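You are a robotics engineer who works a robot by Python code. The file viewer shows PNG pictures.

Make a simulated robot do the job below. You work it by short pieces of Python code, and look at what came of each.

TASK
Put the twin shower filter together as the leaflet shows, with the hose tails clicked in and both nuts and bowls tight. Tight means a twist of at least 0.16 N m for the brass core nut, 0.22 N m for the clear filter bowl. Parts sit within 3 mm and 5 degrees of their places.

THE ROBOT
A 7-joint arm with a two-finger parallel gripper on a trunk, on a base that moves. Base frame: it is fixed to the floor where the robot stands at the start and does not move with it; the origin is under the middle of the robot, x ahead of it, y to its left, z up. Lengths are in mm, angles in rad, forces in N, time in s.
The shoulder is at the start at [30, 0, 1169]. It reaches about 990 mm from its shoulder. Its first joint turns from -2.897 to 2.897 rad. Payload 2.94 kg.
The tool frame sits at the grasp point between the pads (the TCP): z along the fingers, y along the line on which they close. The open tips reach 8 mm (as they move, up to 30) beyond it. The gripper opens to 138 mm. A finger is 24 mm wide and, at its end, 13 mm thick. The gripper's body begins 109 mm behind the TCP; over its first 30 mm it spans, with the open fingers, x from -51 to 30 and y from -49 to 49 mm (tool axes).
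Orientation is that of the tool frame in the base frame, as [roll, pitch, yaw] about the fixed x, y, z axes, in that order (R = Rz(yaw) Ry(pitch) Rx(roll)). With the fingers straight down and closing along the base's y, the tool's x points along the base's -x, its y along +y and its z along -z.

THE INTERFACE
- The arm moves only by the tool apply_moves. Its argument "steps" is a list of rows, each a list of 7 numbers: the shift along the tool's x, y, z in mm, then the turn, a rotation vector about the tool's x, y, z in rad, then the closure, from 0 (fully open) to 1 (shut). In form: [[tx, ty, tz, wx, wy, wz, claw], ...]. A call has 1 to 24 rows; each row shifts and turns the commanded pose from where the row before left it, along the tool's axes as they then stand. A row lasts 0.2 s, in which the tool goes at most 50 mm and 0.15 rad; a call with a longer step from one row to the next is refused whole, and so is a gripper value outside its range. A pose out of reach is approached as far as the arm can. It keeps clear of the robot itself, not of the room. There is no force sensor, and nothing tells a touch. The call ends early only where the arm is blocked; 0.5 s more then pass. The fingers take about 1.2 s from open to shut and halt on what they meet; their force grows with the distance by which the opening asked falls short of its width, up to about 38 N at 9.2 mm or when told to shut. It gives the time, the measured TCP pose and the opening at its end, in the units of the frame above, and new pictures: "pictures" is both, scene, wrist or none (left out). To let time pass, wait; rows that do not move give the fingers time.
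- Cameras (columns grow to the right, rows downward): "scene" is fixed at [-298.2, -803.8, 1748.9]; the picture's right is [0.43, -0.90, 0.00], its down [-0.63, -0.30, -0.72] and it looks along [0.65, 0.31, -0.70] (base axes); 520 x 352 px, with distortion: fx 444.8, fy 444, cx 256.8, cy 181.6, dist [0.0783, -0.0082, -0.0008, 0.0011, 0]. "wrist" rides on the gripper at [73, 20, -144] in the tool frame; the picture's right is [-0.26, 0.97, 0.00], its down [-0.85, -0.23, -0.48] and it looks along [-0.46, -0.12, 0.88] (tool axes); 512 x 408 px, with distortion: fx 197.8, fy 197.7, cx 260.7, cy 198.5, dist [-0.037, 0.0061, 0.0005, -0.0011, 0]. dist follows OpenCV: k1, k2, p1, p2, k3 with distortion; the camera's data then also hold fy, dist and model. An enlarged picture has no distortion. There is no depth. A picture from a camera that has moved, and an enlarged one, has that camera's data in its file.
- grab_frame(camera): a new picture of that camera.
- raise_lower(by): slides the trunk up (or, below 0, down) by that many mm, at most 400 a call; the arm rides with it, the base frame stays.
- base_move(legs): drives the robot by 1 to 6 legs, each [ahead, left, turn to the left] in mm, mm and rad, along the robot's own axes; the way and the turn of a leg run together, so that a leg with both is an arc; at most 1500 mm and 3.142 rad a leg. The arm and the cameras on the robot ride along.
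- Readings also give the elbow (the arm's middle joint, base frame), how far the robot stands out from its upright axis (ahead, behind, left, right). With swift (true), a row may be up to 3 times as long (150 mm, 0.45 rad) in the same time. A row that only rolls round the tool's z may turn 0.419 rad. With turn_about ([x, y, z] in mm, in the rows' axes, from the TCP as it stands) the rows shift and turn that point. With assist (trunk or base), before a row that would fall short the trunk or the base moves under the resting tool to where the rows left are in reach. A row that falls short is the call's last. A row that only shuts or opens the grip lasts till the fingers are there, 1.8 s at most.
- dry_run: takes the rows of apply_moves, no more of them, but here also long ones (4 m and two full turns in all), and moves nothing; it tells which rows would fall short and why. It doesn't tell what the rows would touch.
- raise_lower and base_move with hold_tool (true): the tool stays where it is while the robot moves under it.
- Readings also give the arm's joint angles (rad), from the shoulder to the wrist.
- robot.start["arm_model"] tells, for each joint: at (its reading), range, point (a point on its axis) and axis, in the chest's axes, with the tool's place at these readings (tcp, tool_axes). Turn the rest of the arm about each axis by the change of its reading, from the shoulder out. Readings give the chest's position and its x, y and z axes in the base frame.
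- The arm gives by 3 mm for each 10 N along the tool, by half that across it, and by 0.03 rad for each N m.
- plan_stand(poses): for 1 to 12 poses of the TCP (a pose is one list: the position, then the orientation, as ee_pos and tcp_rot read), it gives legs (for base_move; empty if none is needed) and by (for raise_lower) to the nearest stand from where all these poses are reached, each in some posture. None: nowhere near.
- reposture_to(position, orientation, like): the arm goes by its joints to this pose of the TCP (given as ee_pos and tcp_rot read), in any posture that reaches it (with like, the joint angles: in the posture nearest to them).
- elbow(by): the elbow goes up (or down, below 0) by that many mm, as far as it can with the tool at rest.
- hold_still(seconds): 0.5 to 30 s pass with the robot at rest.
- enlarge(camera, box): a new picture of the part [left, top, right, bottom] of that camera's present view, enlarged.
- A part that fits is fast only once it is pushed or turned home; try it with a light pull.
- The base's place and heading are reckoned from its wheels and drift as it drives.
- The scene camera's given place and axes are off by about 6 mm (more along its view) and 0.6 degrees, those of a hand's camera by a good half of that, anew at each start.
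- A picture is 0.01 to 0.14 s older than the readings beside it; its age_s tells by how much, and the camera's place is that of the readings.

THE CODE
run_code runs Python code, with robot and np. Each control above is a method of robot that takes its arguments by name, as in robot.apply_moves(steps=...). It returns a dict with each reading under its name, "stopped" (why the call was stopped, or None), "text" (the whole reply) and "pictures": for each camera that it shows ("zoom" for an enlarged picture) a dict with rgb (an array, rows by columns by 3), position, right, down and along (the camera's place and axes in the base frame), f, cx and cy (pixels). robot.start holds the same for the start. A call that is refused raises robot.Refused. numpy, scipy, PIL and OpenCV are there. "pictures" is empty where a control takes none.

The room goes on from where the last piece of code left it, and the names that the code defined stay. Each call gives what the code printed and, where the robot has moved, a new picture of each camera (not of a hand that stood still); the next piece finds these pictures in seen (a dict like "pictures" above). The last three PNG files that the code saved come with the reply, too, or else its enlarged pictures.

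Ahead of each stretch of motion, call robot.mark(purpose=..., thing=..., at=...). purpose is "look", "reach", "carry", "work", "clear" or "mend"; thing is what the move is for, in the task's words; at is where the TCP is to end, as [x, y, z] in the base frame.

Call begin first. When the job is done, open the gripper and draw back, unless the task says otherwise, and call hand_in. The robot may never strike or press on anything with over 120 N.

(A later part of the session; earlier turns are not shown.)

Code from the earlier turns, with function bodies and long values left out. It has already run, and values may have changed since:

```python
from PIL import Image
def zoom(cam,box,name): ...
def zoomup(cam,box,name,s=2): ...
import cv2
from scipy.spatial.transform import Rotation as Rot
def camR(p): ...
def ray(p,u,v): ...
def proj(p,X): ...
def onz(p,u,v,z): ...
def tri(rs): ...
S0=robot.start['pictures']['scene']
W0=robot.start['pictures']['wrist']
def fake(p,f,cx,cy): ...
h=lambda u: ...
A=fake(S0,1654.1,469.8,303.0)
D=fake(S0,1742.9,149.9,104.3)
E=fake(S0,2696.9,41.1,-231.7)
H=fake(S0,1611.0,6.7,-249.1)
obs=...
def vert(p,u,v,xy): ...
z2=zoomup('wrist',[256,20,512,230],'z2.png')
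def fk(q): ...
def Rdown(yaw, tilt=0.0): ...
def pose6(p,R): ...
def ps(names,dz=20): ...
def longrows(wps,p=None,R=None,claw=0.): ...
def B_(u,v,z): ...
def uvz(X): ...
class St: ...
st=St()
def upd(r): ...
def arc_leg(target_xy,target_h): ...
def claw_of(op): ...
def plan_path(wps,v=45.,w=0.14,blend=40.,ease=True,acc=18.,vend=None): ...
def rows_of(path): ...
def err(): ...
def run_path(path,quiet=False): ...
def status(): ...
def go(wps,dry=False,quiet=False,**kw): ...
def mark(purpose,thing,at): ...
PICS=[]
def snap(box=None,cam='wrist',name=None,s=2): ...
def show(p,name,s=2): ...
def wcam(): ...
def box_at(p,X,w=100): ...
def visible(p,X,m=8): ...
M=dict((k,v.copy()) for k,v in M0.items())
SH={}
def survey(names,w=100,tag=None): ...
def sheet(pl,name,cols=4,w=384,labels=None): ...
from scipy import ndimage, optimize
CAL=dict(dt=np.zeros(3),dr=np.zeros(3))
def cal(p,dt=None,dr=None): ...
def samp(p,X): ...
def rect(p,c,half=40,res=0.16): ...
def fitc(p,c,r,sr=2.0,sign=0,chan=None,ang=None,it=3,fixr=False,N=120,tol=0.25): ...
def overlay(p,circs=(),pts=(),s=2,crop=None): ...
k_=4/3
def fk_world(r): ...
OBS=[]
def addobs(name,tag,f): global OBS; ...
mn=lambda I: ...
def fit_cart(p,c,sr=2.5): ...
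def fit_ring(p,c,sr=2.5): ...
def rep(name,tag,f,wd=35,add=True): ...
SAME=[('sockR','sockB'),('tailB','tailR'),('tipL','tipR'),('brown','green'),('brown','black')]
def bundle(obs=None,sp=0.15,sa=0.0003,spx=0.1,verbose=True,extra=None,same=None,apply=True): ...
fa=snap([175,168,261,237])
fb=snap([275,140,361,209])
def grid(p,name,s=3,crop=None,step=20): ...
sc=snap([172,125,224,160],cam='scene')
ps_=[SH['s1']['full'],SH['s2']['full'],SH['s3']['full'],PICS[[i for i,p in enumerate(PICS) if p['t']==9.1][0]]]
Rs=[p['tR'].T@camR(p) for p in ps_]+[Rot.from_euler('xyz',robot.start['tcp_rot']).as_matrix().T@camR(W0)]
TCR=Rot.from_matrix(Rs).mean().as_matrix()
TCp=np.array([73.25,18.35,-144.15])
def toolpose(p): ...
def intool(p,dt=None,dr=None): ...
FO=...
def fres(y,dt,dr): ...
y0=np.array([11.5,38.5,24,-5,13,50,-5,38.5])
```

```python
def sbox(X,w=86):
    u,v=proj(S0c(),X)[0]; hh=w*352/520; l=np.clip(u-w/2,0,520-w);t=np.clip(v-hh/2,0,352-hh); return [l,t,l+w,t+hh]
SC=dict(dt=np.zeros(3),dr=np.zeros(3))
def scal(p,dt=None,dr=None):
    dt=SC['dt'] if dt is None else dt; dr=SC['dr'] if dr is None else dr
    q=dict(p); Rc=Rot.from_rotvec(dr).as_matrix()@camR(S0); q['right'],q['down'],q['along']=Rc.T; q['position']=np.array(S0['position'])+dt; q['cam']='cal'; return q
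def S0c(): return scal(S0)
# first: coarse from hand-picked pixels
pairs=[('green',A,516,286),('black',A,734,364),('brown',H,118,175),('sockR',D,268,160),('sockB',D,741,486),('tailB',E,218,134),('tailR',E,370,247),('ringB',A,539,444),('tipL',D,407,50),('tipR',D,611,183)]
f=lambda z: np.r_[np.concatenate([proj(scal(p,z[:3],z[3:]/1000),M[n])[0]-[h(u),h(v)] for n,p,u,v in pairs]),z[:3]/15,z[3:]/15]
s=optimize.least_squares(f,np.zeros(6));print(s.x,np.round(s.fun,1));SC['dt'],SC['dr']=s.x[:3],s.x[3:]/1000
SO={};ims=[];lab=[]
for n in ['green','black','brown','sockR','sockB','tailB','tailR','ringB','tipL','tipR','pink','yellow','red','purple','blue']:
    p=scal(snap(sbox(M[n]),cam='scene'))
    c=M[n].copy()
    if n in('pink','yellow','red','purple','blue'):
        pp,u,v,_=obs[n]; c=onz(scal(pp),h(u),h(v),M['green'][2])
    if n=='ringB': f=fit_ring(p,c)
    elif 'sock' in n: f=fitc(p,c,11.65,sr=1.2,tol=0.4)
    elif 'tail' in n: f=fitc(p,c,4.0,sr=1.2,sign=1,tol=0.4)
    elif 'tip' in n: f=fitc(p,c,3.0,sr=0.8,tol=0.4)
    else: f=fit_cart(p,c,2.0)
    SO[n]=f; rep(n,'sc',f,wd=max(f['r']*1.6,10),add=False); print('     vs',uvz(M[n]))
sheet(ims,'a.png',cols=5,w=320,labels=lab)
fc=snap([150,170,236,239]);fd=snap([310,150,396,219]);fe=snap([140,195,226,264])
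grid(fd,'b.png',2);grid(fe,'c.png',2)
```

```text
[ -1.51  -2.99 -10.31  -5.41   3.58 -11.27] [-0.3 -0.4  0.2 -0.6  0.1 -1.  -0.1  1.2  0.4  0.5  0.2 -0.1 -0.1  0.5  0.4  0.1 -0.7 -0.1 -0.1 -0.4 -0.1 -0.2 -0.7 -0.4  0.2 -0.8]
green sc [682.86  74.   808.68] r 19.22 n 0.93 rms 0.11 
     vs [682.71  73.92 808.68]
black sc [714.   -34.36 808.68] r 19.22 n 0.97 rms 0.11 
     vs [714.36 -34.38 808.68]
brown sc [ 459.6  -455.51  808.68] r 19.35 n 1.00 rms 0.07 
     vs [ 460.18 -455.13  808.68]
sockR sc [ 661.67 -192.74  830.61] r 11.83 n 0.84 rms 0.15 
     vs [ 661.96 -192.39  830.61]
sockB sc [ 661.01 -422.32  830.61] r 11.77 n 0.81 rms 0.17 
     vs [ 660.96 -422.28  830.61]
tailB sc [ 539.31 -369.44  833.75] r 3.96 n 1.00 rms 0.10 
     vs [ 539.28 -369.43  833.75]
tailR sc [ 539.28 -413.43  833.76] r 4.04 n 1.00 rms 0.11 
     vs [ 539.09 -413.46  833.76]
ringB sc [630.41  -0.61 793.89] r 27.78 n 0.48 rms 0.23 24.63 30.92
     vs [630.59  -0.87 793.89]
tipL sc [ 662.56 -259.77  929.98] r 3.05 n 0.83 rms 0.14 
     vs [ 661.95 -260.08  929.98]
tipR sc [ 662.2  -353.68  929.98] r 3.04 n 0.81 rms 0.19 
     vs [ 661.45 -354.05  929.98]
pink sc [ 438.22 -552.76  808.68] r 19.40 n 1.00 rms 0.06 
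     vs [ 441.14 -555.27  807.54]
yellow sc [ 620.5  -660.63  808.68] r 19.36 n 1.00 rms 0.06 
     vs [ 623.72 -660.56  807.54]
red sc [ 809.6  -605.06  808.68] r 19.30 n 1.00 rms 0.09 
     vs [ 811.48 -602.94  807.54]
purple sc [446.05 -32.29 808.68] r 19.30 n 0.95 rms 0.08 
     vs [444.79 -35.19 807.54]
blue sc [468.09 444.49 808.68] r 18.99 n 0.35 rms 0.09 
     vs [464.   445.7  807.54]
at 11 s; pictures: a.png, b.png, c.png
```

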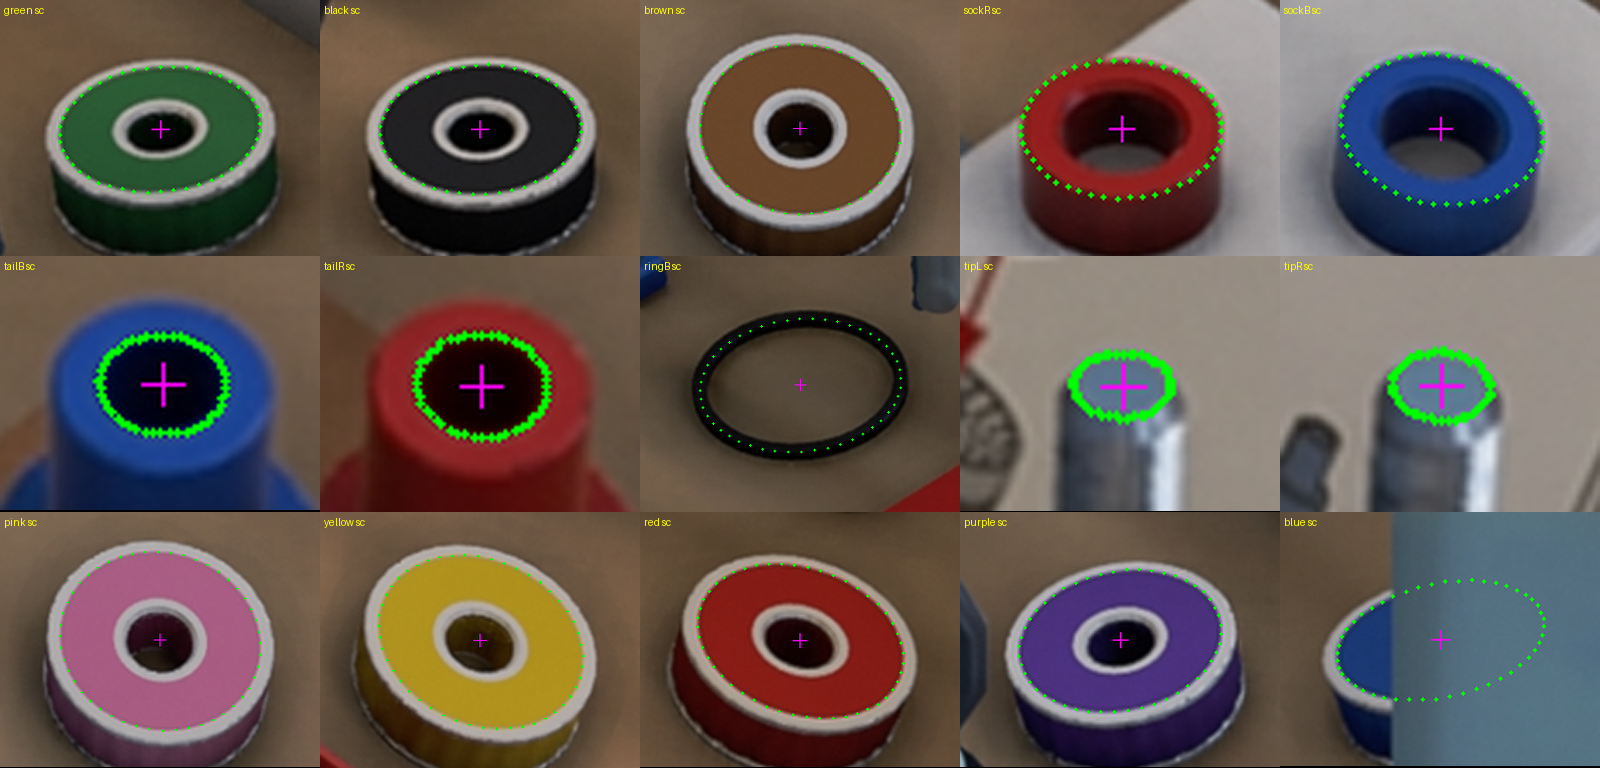

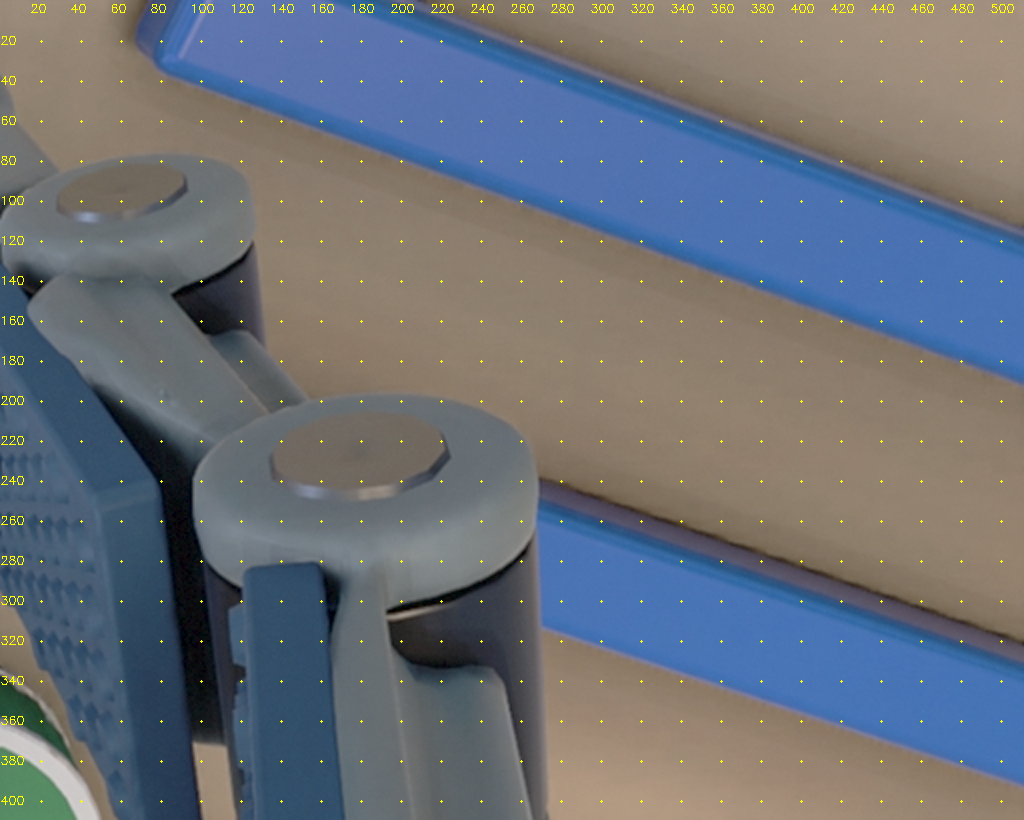

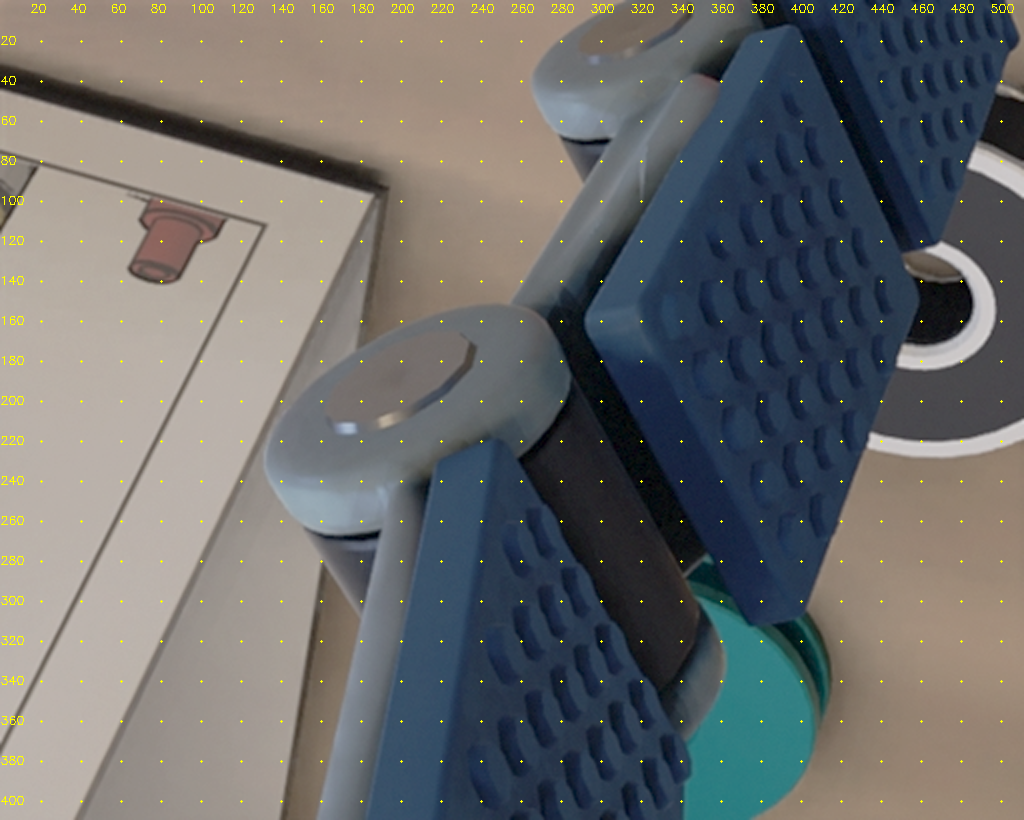

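```python
# use the camera-derived tool pose for all wrist pictures
for p in PICS:
    if p['cam']=='wrist': p['tp'],p['tR']=toolpose(p)
def snap(box=None,cam='wrist',name=None,s=2):
    if box is None: r=robot.grab_frame(camera=cam); p=r['pictures'][cam]
    else: r=robot.enlarge(camera=cam,box=[int(round(b)) for b in box]); p=r['pictures']['zoom']
    p=dict(p); p['cam']=cam; p['t']=st.t; p['open']=st.open; p['id']=len(PICS); PICS.append(p)
    if cam=='wrist': p['tp'],p['tR']=toolpose(p)
    if name: show(p,name,s)
    return p
SOBS=[(n,f['p'],f['px']) for n,f in SO.items() if n not in('blue',)]
for n in ('pink','yellow','red','purple'): M[n]=SO[n]['c'].copy()
ims=[];lab=[]
rep('pink','s1',fit_cart(SH['s1']['pink'],onz(cal(SH['s1']['pink']),207*k_,182*k_,808.7)))
rep('red','s1',fit_cart(SH['s1']['red'],onz(cal(SH['s1']['red']),180*k_,147*k_,808.7)))
SAME+=[('brown','pink'),('brown','red'),('brown','yellow'),('brown','purple')]
FW=FO+[(fd,1,1,'cap2',(178,224)),(fe,-1,1,'cap2',(198.5,189))]
FS=[(sc,1,1,'cap2',(87.2,51.8)),(sc,1,1,'cap',(106.8,157.8)),(sc,1,1,'tip',(162.8,253.8)),(sc,1,-1,'tip',(185.2,204.5)),(sc,-1,1,'cap2',(433.8,91.2)),(sc,-1,1,'cap',(439.2,197.2)),(sc,-1,1,'tip',(405.5,282.8))]
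FG=np.array([11.6,38,30,0,13.3,51,-4,39,13.3,55,-38.])
def bundle2(verbose=True,sp=0.12,sa=0.0003,spx=0.1,fixz=None):
    global FG
    names=sorted({o[0] for o in OBS}|{o[0] for o in SOBS}); tags=sorted({o[1] for o in OBS},key=str); nN=len(names);nT=len(tags)
    x0=np.r_[CAL['dt'],CAL['dr']*100,SC['dt'],SC['dr']*100,FG,np.concatenate([M[n] for n in names]),np.zeros(6*nT)]
    o0=23
    dirs=[np.array([(o[3][0]-o[2]['cx'])/o[2]['f'],(o[3][1]-o[2]['cy'])/o[2]['f'],1]) for o in OBS]
    def f(x,split=False):
        dt,dr=x[:3],x[3:6]/100; X=x[o0:o0+3*nN].reshape(-1,3); E=x[o0+3*nN:].reshape(-1,6); out=[]
        Rc0=Rot.from_rotvec(dr).as_matrix()@TCR; ER=Rot.from_rotvec(E[:,3:]/100).as_matrix()
        for (n,t,p,px,ratio),d0 in zip(OBS,dirs):
            i=tags.index(t); d=ER[i]@p['tR']@Rc0@d0; d/=np.linalg.norm(d); o=p['tp']+p['tR']@(TCp+dt)+E[i,:3]
            Y=X[names.index(n)]-o; out.append((Y-d*(Y@d))/(spx*(3 if 'ring' in n else 1)))
        o2=[]
        for n,p,px in SOBS: o2.append((proj(scal(p,x[6:9],x[9:12]/100),X[names.index(n)])[0]-px)/0.35)
        w,g,zt,zo,xc,yc,zc,g2,x2,y2,z2_=x[12:23]
        FX=lambda sy,sx,k:np.array({'tip':[sx*w,sy*g,zt],'top':[sx*w,sy*g2,zo],'cap':[xc,sy*yc,zc],'cap2':[x2,sy*y2,z2_]}[k])
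        o3=[(proj(intool(p,dt,dr),FX(sy,sx,k))[0]-px)/(1.0 if 'cap' in k else 2.) for p,sy,sx,k,px in FW]
        i=tags.index('s3'); pf=SH['s3']['full']
        o4=[(proj(scal(p,x[6:9],x[9:12]/100),pf['tp']+E[i,:3]+pf['tR']@FX(sy,sx,k))[0]-px)/(0.6 if 'cap' in k else 1.5) for p,sy,sx,k,px in FS]
        if split: return out,o2,o3,o4
        out+=o2+o3+o4+[dt/[3,3,0.01],dr/0.006,x[6:9]/15,x[9:12]/1.5,(E[:,:3]/sp).ravel(),(E[:,3:]/100/sa).ravel()]
        out.append([(X[names.index(a),2]-X[names.index(b),2])/0.05 for a,b in SAME if a in names and b in names])
        out.append([(X[i,2]-M[n][2])/10 for i,n in enumerate(names)])
        return np.concatenate(out)
    s=optimize.least_squares(f,x0,loss='soft_l1',f_scale=2.); x=s.x
    cov=np.linalg.pinv(s.jac.T@s.jac); sd=np.sqrt(np.diag(cov))
    CAL['dt'],CAL['dr']=x[:3].copy(),x[3:6]/100; SC['dt'],SC['dr']=x[6:9].copy(),x[9:12]/100; FG=x[12:23].copy()
    for i,n in enumerate(names): M[n]=x[o0+3*i:o0+3+3*i].copy()
    if verbose:
        print('cost',s.cost,'dt',x[:3],'+-',sd[:3],'dr mrad',x[3:6]*10,'+-',sd[3:6]*10);print('scene',x[6:9],x[9:12]*10);print('fing',FG,sd[12:23])
        res,o2,o3,o4=f(x,True)
        for i,n in enumerate(names): print(' ',n,uvz(M[n]),'sdz %.2f'%sd[o0+3*i+2],[ (o[1],round(float(np.linalg.norm(r_)*spx),2),round(float(o[4]*(cal(o[2])['position'][2]-M[n][2])),2)) for o,r_ in zip(OBS,res) if o[0]==n],[np.round(r_*.35,1).tolist() for o,r_ in zip(SOBS,o2) if o[0]==n])
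        print(np.round(np.array(o3).ravel(),1),np.round(np.array(o4).ravel(),1))
        print(' stops',{t:np.round(e*[1,1,1,10,10,10],2).tolist() for t,e in zip(tags,x[o0+3*nN:].reshape(-1,6))})
        j=o0+3*names.index('ringB')+2; print('tip+ring z sd',np.sqrt(cov[14,14]+cov[j,j]+2*cov[14,j]),'TCP z with tip at ring centre',x[14]+x[j])
    return x
CAL['dt'][2]=0
x=bundle2()
```

```text
pink s1 [ 438.43 -552.43  808.7 ] r 19.38 n 1.00 rms 0.04 
red s1 [ 809.16 -603.86  808.7 ] r 19.25 n 1.00 rms 0.08 
cost 34.96541839389634 dt [-0.39  2.78 -0.  ] +- [0.27 0.13 0.01] dr mrad [-1.14 -2.15 -3.04] +- [0.58 0.77 0.73]
scene [ -0.1   -9.05 -13.77] [-3.93 -0.42 -4.09]
fing [ 11.81  38.67  35.33   3.3   13.75  52.06  -1.82  40.1   13.74  53.05 -41.92] [0.13 0.17 0.41 0.54 0.31 0.11 0.28 0.21 0.31 0.12 0.24]
  black [716.38 -29.76 807.51] sdz 0.36 [('s1', 0.03, 19.34)] [[0.2, -0.1]]
  brown [ 463.32 -454.62  807.51] sdz 0.35 [('s1', 0.07, 19.46), ('s2', 0.08, 19.49)] [[0.0, -0.2]]
  green [684.21  78.67 807.51] sdz 0.36 [('s2', 0.08, 19.27), ('s3', 0.05, 19.29)] [[-0.1, 0.3]]
  pink [ 442.31 -552.27  807.52] sdz 0.36 [('s1', 0.04, 19.48)] [[-0.1, 0.2]]
  purple [447.18 -30.41 807.51] sdz 0.36 [] [[-0.0, 0.0]]
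  red [ 814.97 -601.53  807.51] sdz 0.36 [('s1', 0.06, 19.36)] [[-0.2, 0.1]]
  ringB [631.79   2.84 793.24] sdz 0.54 [('s1', 0.08, 27.85), ('s2', 0.04, 27.8), ('s3', 0.02, 27.83)] [[0.0, -0.0]]
  sockB [ 664.64 -420.1   830.15] sdz 0.28 [('s1', 0.1, 11.73), ('s2', 0.05, 11.72)] [[0.3, -0.2]]
  sockR [ 664.37 -189.5   830.15] sdz 0.27 [('s1', 0.08, 11.75), ('s2', 0.11, 11.7), ('s3', 0.11, 11.68)] [[0.0, -0.9]]
  tailB [ 542.31 -367.97  833.03] sdz 0.31 [('s1', 0.01, 4.17), ('s2', 0.03, 4.03)] [[-0.1, -0.1]]
  tailR [ 542.39 -412.15  833.03] sdz 0.31 [('s1', 0.06, 4.16), ('s2', 0.01, 4.04)] [[-0.1, 0.2]]
  tipL [ 664.76 -257.51  929.8 ] sdz 0.27 [('s1', 0.02, 2.96)] [[0.0, -0.1]]
  tipR [ 664.81 -351.8   929.81] sdz 0.26 [('s1', 0.07, 2.99), ('s2', 0.02, 3.01)] [[0.2, 0.1]]
  yellow [ 625.65 -658.72  807.51] sdz 0.36 [] [[-0.0, -0.0]]
[ 1.   0.2  0.5 -0.  -1.1 -0.3  0.7  0.1 -0.2 -1.   1.   1.3  0.6 -1.2 -0.9 -1.   0.6  0.9  0.1  1.7  0.5  3.4 -0.7 -1.9] [ 0.6  0.  -1.   0.2  0.4 -0.5  0.1  0.7 -0.4  0.9 -0.5  0.2  0.2 -0.2]
 stops {'s1': [-0.03, 0.1, -0.14, 0.01, 0.13, 0.95], 's2': [-0.14, -0.1, 0.23, -0.22, 0.1, -0.59], 's3': [0.2, 0.01, -0.04, 0.14, -0.01, 0.08]}
tip+ring z sd 0.6620940580089322 TCP z with tip at ring centre 828.567762254649
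at 11 s; pictures: none, as the robot has not moved
```

```python
def onplane_tool(p,u,v,axis,val):
    o,d=ray(intool(p),u,v); return o+d*(val-o[axis])/d[axis]
a,b=SH['s1']['fL'],SH['s1']['fR']
for n,p,u,v,xx in [('tipL',a,461,79,11.8),('tipR',b,180,81,11.8),('capL',a,313,190,13.75),('capR',b,335,124,13.75),('cap2L',a,176,358,13.75),('cap2R',b,493,241,13.75)]:
    print(110,n,onplane_tool(p,(u+.5)/1.5-.5,(v+.5)/1.5-.5,0,xx))
w2=dict(z2);w3=fake(W0,240.8,333.7,136.5)
for n,p,u,v,xx in [('tipR',w2,306,537,11.8),('capR',w2,454,569,13.75),('cap2R',w2,622,670,13.75),('tipL',w3,475,262,11.8),('capL',w3,389,326,13.75),('cap2L',w3,302,419,13.75)]:
    print(138,n,onplane_tool(p,h(u),h(v),0,xx))
for p,sy,sx,k,px in FW:
    if sx>0: print(76,k,onplane_tool(p,*px,0,13.75 if 'cap' in k else 11.8))
```

```text
110 tipL [ 11.8  -55.76  27.18]
110 tipR [11.8  56.13 29.44]
110 capL [ 13.75 -68.58 -11.08]
110 capR [13.75 68.6  -9.78]
110 cap2L [ 13.75 -69.54 -50.21]
110 cap2R [ 13.75  70.03 -49.43]
138 tipR [11.8  69.73 17.45]
138 capR [ 13.75  82.92 -20.92]
138 cap2R [ 13.75  83.48 -61.33]
138 tipL [ 11.8  -69.84  16.45]
138 capL [ 13.75 -82.03 -23.5 ]
138 cap2L [ 13.75 -83.61 -61.  ]
76 tip [ 11.8  -39.12  35.81]
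76 top [ 11.8  -39.69   2.92]
76 cap [ 13.75 -51.91  -2.18]
76 tip [11.8  38.59 36.82]
76 top [11.8  40.18  2.53]
76 cap [13.75 52.2  -1.25]
76 cap2 [ 13.75  53.22 -41.27]
76 cap2 [ 13.75 -52.75 -42.4 ]
at 11 s; pictures: none, as the robot has not moved
```

```python
pf=SH['s3']['full']
pp,RR,pts,axs=fk(st.q);C=np.array(st.r['chest axes']).T
j6=pf['tp']-pf['tR'][:,2]*272; a6=C@axs[5]; print(j6,np.array(st.r['chest position'])+C@pts[5],a6)
p=scal(snap([160,40,246,125],cam='scene'))
im=overlay(p,pts=[j6+a6*k for k in range(-60,61,10)]+[pf['tp']+pf['tR']@np.array([x_,y_,-109]) for x_ in (30,) for y_ in (-49,49)]+[pf['tp']+pf['tR']@np.array([-51,-49,-109])],s=3)
Image.fromarray(im).save('a.png')
```

```text
[ 593.19 -209.38 1148.5 ] [ 593.18 -209.37 1148.42] [ 0.05  1.   -0.01]
at 11 s; pictures: a.png
```

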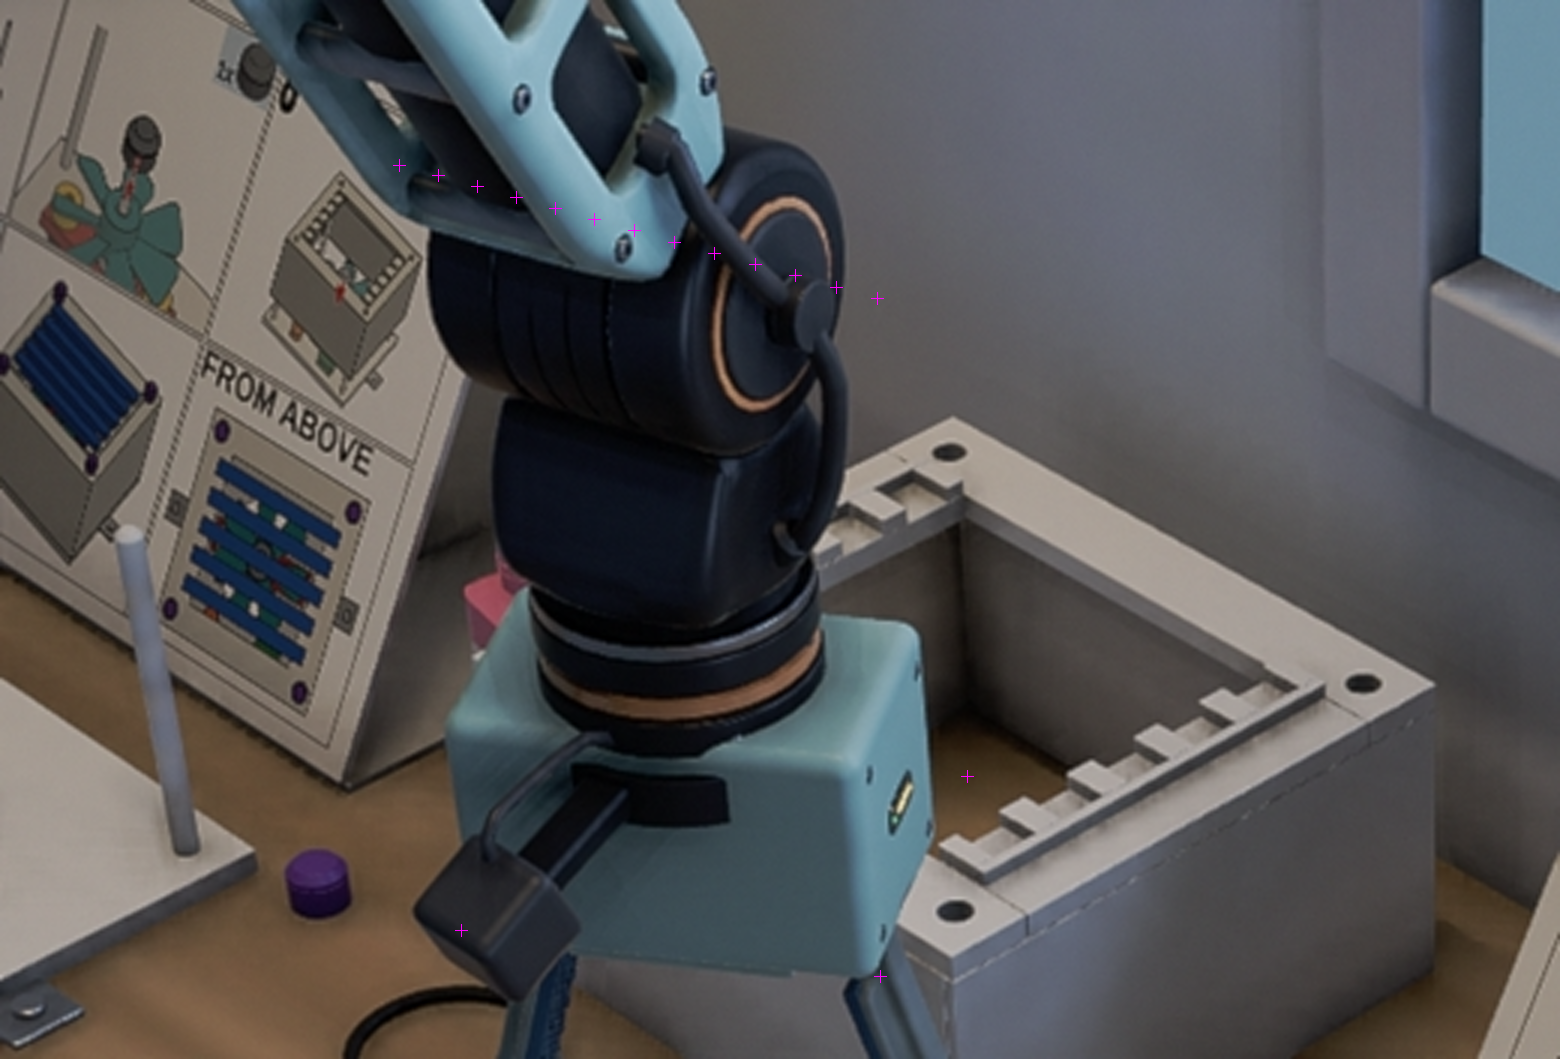

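```python
DTZ=-8.4
CAL['dt'][2]=DTZ; SC['dt'][2]-=DTZ
for k in M: M[k]=M[k]+[0,0,-DTZ]
FG[[2,3,6,10]]+=DTZ
ZT=799.6
def ext(op): return 30.6-73*(1-np.sqrt(1-((op/2-15.7)/73)**2))
def here():
    p=snap(); st.tp,st.tR=p['tp'],p['tR']; st.e=st.tp-st.cp; st.ea=Rot.from_matrix(st.tR@st.cR.T).as_rotvec()
    print('  cam-TCP',uvz(st.tp),'err',uvz(st.e),'rot mrad',uvz(st.ea)*1000,'open',st.open); return p
c=M['ringB'].copy();c[2]=ZT+ext(60)+0.5
mark('reach','O-ring',c)
go([(c+[0,0,3.0],Rdown(0.6),claw_of(70))])
here()
p=snap(box_at(cal(snap()),M['ringB'],150),name='a.png')
f=fit_ring(p,M['ringB']);print(uvz(f['c']),f['r'],uvz(M['ringB']))
snap(sbox(M['ringB']+[0,0,10],60),cam='scene',name='b.png');
```

```text
t 12.7 uvz [628.78   3.29 832.  ] err(uvz) [-3.01  0.45 -0.29] roterr mrad [-5.22  1.29 -5.04] open 69.1 q [-0.68  0.77 -0.19  1.95  0.3   0.45 -0.32]
  cam-TCP [630.64   4.2  832.11] err [-1.16  1.36 -0.18] rot mrad [-4.55  1.75 -4.33] open 69.1
[632.64   3.49 801.64] 27.909544275632356 [631.79   2.84 801.64]
at 13 s; pictures: scene, wrist, a.png, b.png
```

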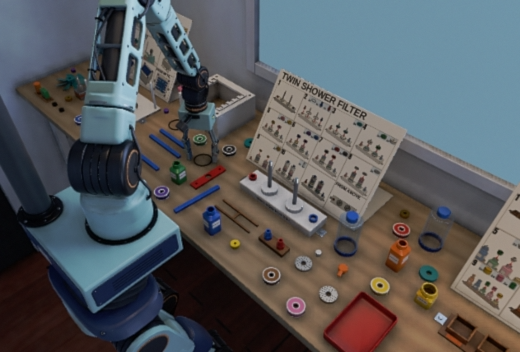

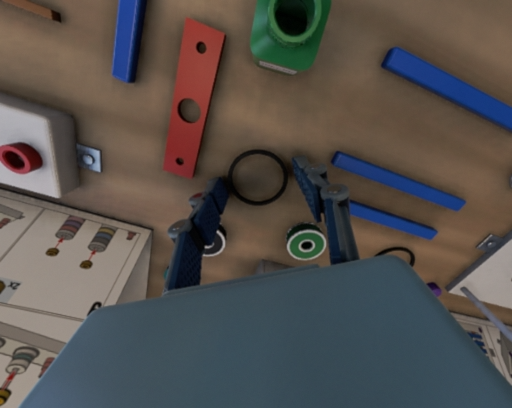

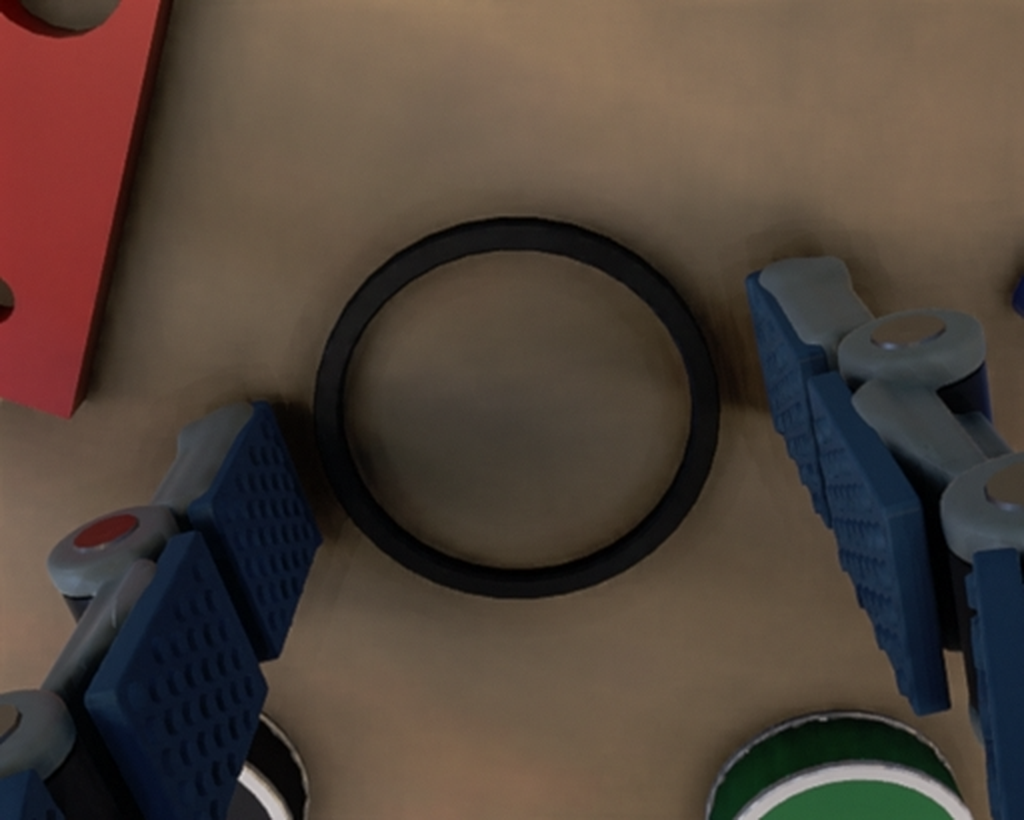

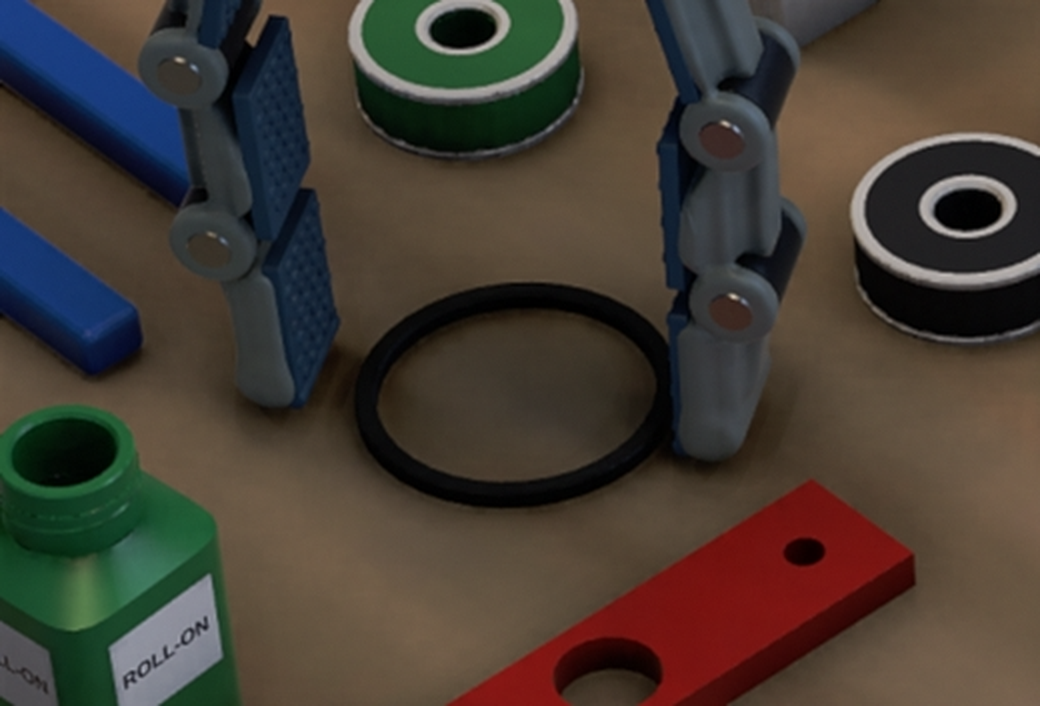

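```python
print(st.r['text'])
def settle(s=0.5):
    r=robot.hold_still(seconds=s);upd(r)
for i in range(2):
    settle();status();here();print(st.r['chest position'],st.r['chest axes'][0])
    p=snap(box_at(cal(snap()),M['ringB'],150));f=fit_ring(p,M['ringB']);print(uvz(f['c']),f['r'],f['px'])
```

```text
time_s: 12.7
ee_pos: [593.6, -207.4, 832.0]
tcp_rot: [-3.138, -0.004, -2.888]
opening: 69.1
joint angles: [-0.684, 0.768, -0.19, 1.95, 0.297, 0.454, -0.323]
elbow: [412.0, -204.4, 1406.8]
joints allow a turn about the tool's z of: [4.014, -3.84]
trunk travel left (down, up): [-389.0, 65.0]
robot x, y, heading: [125.6, -278.1, -0.344]
stands out: [471.0, 283.0, 283.0, 283.0]
chest position: [124.5, -277.8, 1168.8]
chest axes: [[0.9412, -0.3378, 0.0], [0.3378, 0.9412, 0.0], [0.0, 0.0, 1.0]]
t 13.2 uvz [628.81   3.19 832.  ] err(uvz) [-2.98  0.36 -0.29] roterr mrad [-5.22  1.29 -5.04] open 69.1 q [-0.68  0.77 -0.19  1.95  0.3   0.45 -0.32]
  cam-TCP [630.56   4.17 832.12] err [-1.23  1.33 -0.17] rot mrad [-4.57  1.6  -4.24] open 69.1
[124.5, -277.8, 1168.8] [0.9412, -0.3378, 0.0]
[632.62   3.47 801.64] 27.896724797914008 [258.01 209.97]
t 13.7 uvz [628.81   3.19 832.  ] err(uvz) [-2.98  0.36 -0.29] roterr mrad [-5.22  1.29 -5.04] open 69.1 q [-0.68  0.77 -0.19  1.95  0.3   0.45 -0.32]
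  cam-TCP [630.56   4.17 832.12] err [-1.23  1.33 -0.16] rot mrad [-4.56  1.58 -4.24] open 69.1
[124.5, -277.8, 1168.8] [0.9412, -0.3378, 0.0]
[632.61   3.46 801.64] 27.896858382827517 [258.01 209.91]
at 14 s; pictures: scene, wrist, 135_zoom.png, 139_zoom.png
```

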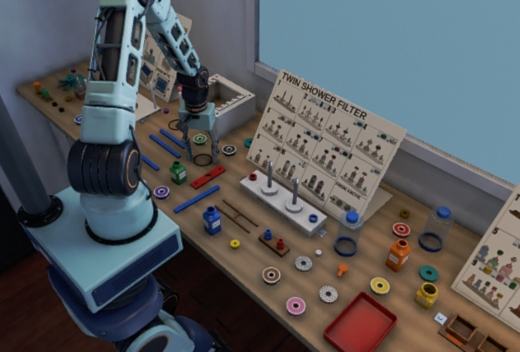

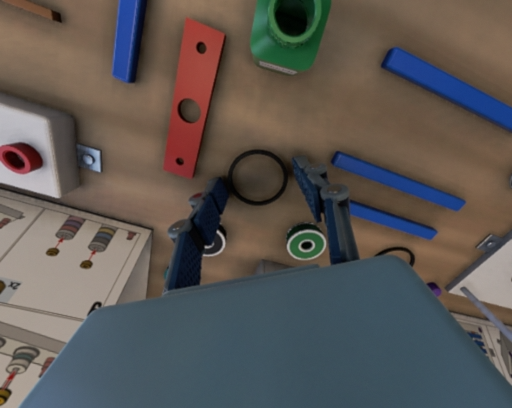

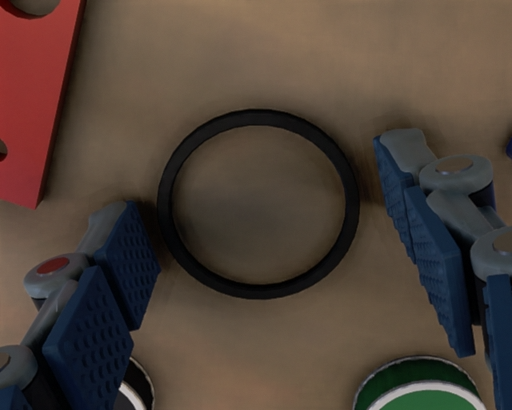

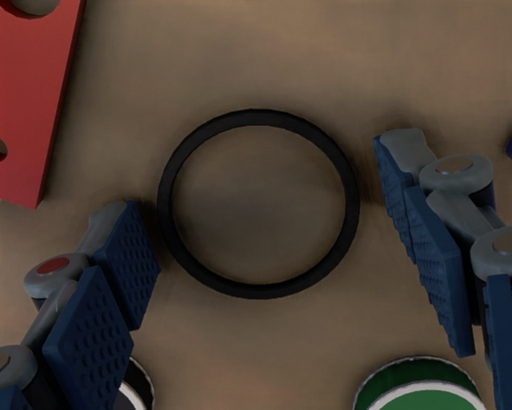

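```python
def survey(names,tag):
    full=snap(); out={'full':full,'r':st.r,'cp':st.cp.copy(),'cR':st.cR.copy()}; fc_=cal(full)
    for n in names:
        if visible(fc_,M[n]):
            d=np.dot(M[n]-fc_['position'],fc_['along']); ww=int(np.clip(200*(110 if ('ring' in n or 'bowl' in n) else 90 if not('tip' in n or 'sock' in n or 'tail' in n) else 50)/d,86,260))
            out[n]=snap(box_at(fc_,M[n],ww))
    SH[tag]=out
    return out
def fitany(n,p,c=None,sr=None):
    c=M[n] if c is None else c
    if 'ring' in n: return fit_ring(p,c,sr or 2.5)
    if 'sock' in n: return fitc(p,c,11.7,sr=sr or 2.0)
    if 'tail' in n: return fitc(p,c,4.05,sr=sr or 1.8,sign=1)
    if 'tip' in n: return fitc(p,c,3.0,sr=sr or 1.5)
    return fit_cart(p,c,sr or 2.0)
ims=[];lab=[]
o=survey(['ringB','green','sockR','black'],'s4')
for n in ['ringB','green','sockR']: rep(n,'s4',fitany(n,o[n]))
sheet(ims,'a.png',cols=5,w=320,labels=lab)
import inspect
def bundle2(verbose=True,sp=0.6,sa=0.001,spx=0.06):
    global FG,STOP
    names=sorted({o[0] for o in OBS}|{o[0] for o in SOBS}); tags=sorted({o[1] for o in OBS},key=str); nN=len(names);nT=len(tags)
    x0=np.r_[CAL['dt'],CAL['dr']*100,SC['dt'],SC['dr']*100,FG,np.concatenate([M[n] for n in names]),np.zeros(6*nT)]
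    o0=23
    dirs=np.array([[(o[3][0]-o[2]['cx'])/o[2]['f'],(o[3][1]-o[2]['cy'])/o[2]['f'],1] for o in OBS])
    ti=np.array([tags.index(o[1]) for o in OBS]); ni=np.array([names.index(o[0]) for o in OBS]); TR=np.array([o[2]['tR'] for o in OBS]); TP=np.array([o[2]['tp'] for o in OBS])
    sg=np.array([spx*(3 if 'ring' in o[0] else 1.5 if 'sock' in o[0] else 1) for o in OBS]); rat=np.array([o[4] for o in OBS])
    cart=np.array([o[0] in('green','black','brown','pink','red','yellow','purple','blue') for o in OBS])
    def f(x,split=False):
        dt,dr=x[:3],x[3:6]/100; X=x[o0:o0+3*nN].reshape(-1,3); E=x[o0+3*nN:].reshape(-1,6)
        Rc0=Rot.from_rotvec(dr).as_matrix()@TCR; ER=Rot.from_rotvec(E[:,3:]/100).as_matrix()
        d=np.einsum('nij,njk,nk->ni',ER[ti],TR,dirs@Rc0.T); d/=np.linalg.norm(d,axis=1)[:,None]; o=TP+TR@(TCp+dt)+E[ti,:3]
        Y=X[ni]-o; out=list((Y-d*(Y*d).sum(1)[:,None])/sg[:,None])
        o2=[(proj(scal(p,x[6:9],x[9:12]/100),X[names.index(n)])[0]-px)/0.35 for n,p,px in SOBS]
        w,g,zt,zo,xc,yc,zc,g2,x2,y2,z2_=x[12:23]
        FX=lambda sy,sx,k:np.array({'tip':[sx*w,sy*g,zt],'top':[sx*w,sy*g2,zo],'cap':[xc,sy*yc,zc],'cap2':[x2,sy*y2,z2_]}[k])
        o3=[(proj(intool(p,dt,dr),FX(sy,sx,k))[0]-px)/(1.5 if 'cap' in k else 2.) for p,sy,sx,k,px in FW]
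        i=tags.index('s3'); pf=SH['s3']['full']
        o4=[(proj(scal(p,x[6:9],x[9:12]/100),pf['tp']+E[i,:3]+(ER[i]@pf['tR'])@(FX(sy,sx,k)-TCp-dt)+pf['tR']@(TCp+dt))[0]-px)/(0.6 if 'cap' in k else 1.5) for p,sy,sx,k,px in FS]
        if split: return out,o2,o3,o4
        out+=o2+o3+o4+[(dt-[0,0,DTZ])/[3,3,0.01],dr/0.006,x[6:9]/15,x[9:12]/1.5,(E[:,:3]/sp).ravel(),(E[:,3:]/100/sa).ravel()]
        out.append([(X[names.index(a),2]-X[names.index(b),2])/0.05 for a,b in SAME if a in names and b in names])
        out.append([(X[i,2]-M[n][2])/10 for i,n in enumerate(names)])
        return np.concatenate(out)
    s=optimize.least_squares(f,x0,loss='soft_l1',f_scale=2.); x=s.x
    cov=np.linalg.pinv(s.jac.T@s.jac); sd=np.sqrt(np.diag(cov))
    CAL['dt'],CAL['dr']=x[:3].copy(),x[3:6]/100; SC['dt'],SC['dr']=x[6:9].copy(),x[9:12]/100; FG=x[12:23].copy()
    for i,n in enumerate(names): M[n]=x[o0+3*i:o0+3+3*i].copy()
    STOP={t:e*[1,1,1,.01,.01,.01] for t,e in zip(tags,x[o0+3*nN:].reshape(-1,6))}
    if verbose:
        print('cost',s.cost,'dt',x[:3],'+-',sd[:3],'dr mrad',x[3:6]*10,'+-',sd[3:6]*10);print('scene',x[6:9],x[9:12]*10);print('fing',FG,sd[12:23])
        res,o2,o3,o4=f(x,True)
        for i,n in enumerate(names): print(' ',n,uvz(M[n]),[ (o[1],round(float(np.linalg.norm(r_)*s_),2),round(float(o[4]*(cal(o[2])['position'][2]+STOP[o[1]][2]-M[n][2])),2)) for o,r_,s_ in zip(OBS,res,sg) if o[0]==n],[np.round(r_*.35,1).tolist() for o,r_ in zip(SOBS,o2) if o[0]==n])
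        for t,e in STOP.items():
            pf=SH[t]['full']; a=TCp+CAL['dt']; tp=pf['tp']+e[:3]+pf['tR']@a-Rot.from_rotvec(e[3:]).as_matrix()@pf['tR']@a
            print(' stop',t,uvz(e[:3]),uvz(e[3:])*1000,'true TCP',uvz(tp),'cam TCP',uvz(pf['tp']))
    return x
x=bundle2()
print(uvz(fk_world(st.r)[0]))
for l in st.log: 
    r_=dict(st.r);r_['joint angles']=l[7];r_['chest position']=[123.8,-278.4,1169.5];print(l[0],'cmd',uvz(l[1]),'read',uvz(l[4]),'fk',uvz(fk_world(r_)[0]))
```

```text
ringB s4 [632.59   3.54 801.64] r 27.88 n 0.79 rms 0.15 25.40 30.35
green s4 [685.11  79.39 815.91] r 19.34 n 1.00 rms 0.03 
sockR s4 [ 665.31 -189.41  838.55] r 11.66 n 0.67 rms 0.07 
cost 16.013143081192535 dt [-0.24  2.72 -8.4 ] +- [0.34 0.19 0.01] dr mrad [-2.58 -3.13 -1.52] +- [0.92 0.97 1.23]
scene [-1.15 -8.   -5.6 ] [-3.54 -0.76 -5.76]
fing [ 11.83  38.7   27.07  -5.03  13.72  52.09 -10.02  40.12  13.83  53.09 -50.27] [0.13 0.18 0.56 0.65 0.34 0.15 0.41 0.23 0.34 0.15 0.34]
  black [716.98 -29.35 815.56] [('s1', 0.01, 19.34)] [[0.1, 0.1]]
  brown [ 463.04 -454.16  815.56] [('s1', 0.01, 19.46), ('s2', 0.02, 19.53)] [[0.1, -0.1]]
  green [685.26  79.42 815.56] [('s2', 0.01, 19.32), ('s3', 0.01, 19.34), ('s4', 0.01, 19.36)] [[-0.0, 0.1]]
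  pink [ 441.93 -551.78  815.56] [('s1', 0.0, 19.48)] [[0.0, 0.0]]
  purple [447.72 -29.52 815.56] [] [[-0.0, -0.0]]
  red [ 814.63 -601.72  815.56] [('s1', 0.01, 19.35)] [[-0.1, 0.1]]
  ringB [632.45   3.4  801.35] [('s1', 0.07, 27.84), ('s2', 0.04, 27.85), ('s3', 0.07, 27.88), ('s4', 0.08, 27.9)] [[0.0, 0.0]]
  sockB [ 664.41 -420.04  838.36] [('s1', 0.09, 11.72), ('s2', 0.04, 11.75)] [[0.4, -0.1]]
  sockR [ 664.62 -189.34  838.35] [('s1', 0.04, 11.74), ('s2', 0.07, 11.73), ('s3', 0.0, 11.7), ('s4', 0.01, 11.66)] [[0.2, -0.7]]
  tailB [ 542.13 -367.68  841.25] [('s1', 0.01, 4.17), ('s2', 0.02, 4.03)] [[-0.1, -0.0]]
  tailR [ 542.13 -411.85  841.25] [('s1', 0.02, 4.15), ('s2', 0.01, 4.05)] [[-0.2, 0.3]]
  tipL [ 664.59 -257.51  938.28] [('s1', 0.01, 2.95)] [[-0.1, -0.0]]
  tipR [ 664.49 -351.79  938.28] [('s1', 0.01, 2.98), ('s2', 0.01, 3.02)] [[0.1, 0.1]]
  yellow [ 625.07 -658.61  815.56] [] [[0.0, 0.0]]
 stop s1 [-0.37  0.17 -0.42] [-0.49  0.42  1.09] true TCP [ 590.5  -369.71 1041.4 ] cam TCP [ 590.89 -369.87 1041.82]
 stop s2 [-0.07 -0.27  0.45] [-0.17 -0.19 -0.85] true TCP [ 612.25 -164.58 1006.03] cam TCP [ 612.3  -164.22 1005.56]
 stop s3 [0.71 0.32 0.11] [ 0.23 -0.02  0.07] true TCP [629.12  -0.22 876.62] cam TCP [628.41  -0.59 876.51]
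 stop s4 [-0.17 -0.17 -0.12] [-0.01  0.09  0.08] true TCP [630.37   4.   832.  ] cam TCP [630.56   4.17 832.12]
[629.75   3.91 831.66]
6.4 cmd [ 590. -370. 1040.] read [ 588.73 -368.79 1041.  ] fk [ 589.98 -369.66 1042.52]
8.6 cmd [ 612. -165. 1005.] read [ 612.27 -164.41 1005.6 ] fk [ 611.3  -164.84 1007.03]
11.3 cmd [629.32  -1.6  878.5 ] read [627.76  -1.32 876.6 ] fk [628.08  -1.15 877.04]
12.7 cmd [631.79   2.84 832.29] read [628.78   3.29 832.  ] fk [629.29   3.11 832.36]
at 14 s; pictures: a.png
```

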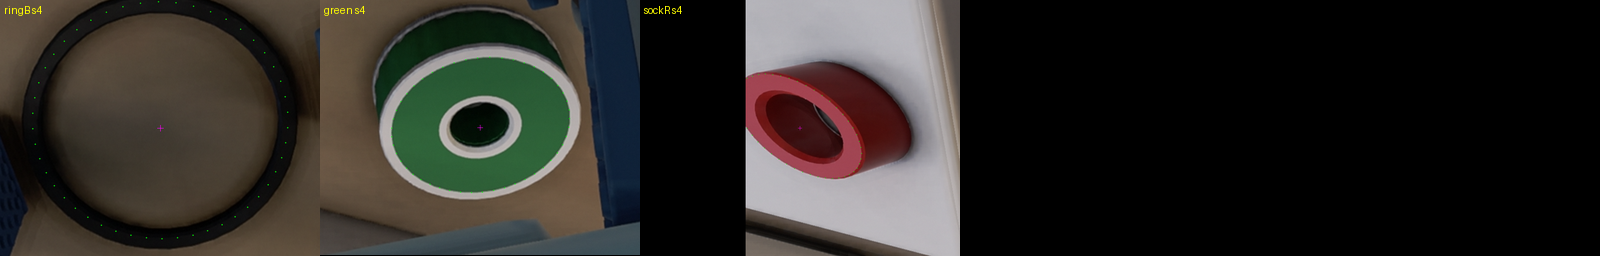

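```python
c=st.cp+B_(2.0,-0.6,-3.0)
run_path([(c,st.cR,claw_of(68)),(c,st.cR,claw_of(66))],quiet=True)
run_path([(c,st.cR,claw_of(55))]);pf=here()
p=snap(box_at(cal(pf),M['ringB'],150),name='a.png')
f=fit_ring(p,M['ringB']);print(uvz(f['c']),f['r'],uvz(M['ringB']))
g=fit_cart(snap(box_at(cal(pf),M['green'],100)),M['green']);print(uvz(g['c']-M['green']),g['r'])
snap(sbox(M['ringB']+[0,0,10],60),cam='scene',name='b.png');
```

```text
t 15.2 uvz [632.82   2.39 828.7 ] err(uvz) [-0.98  0.15 -0.59] roterr mrad [-4.13  3.24 -4.04] open 59.0 q [-0.68  0.78 -0.19  1.94  0.3   0.45 -0.33]
  cam-TCP [632.8    4.26 829.84] err [-0.99  2.02  0.55] rot mrad [-2.52  3.48 -4.71] open 59.0
[632.59   3.85 801.35] 28.1312510652538 [632.45   3.4  801.35]
[0.18 0.63 0.  ] 19.447806045593214
at 15 s; pictures: scene, wrist, a.png, b.png
```

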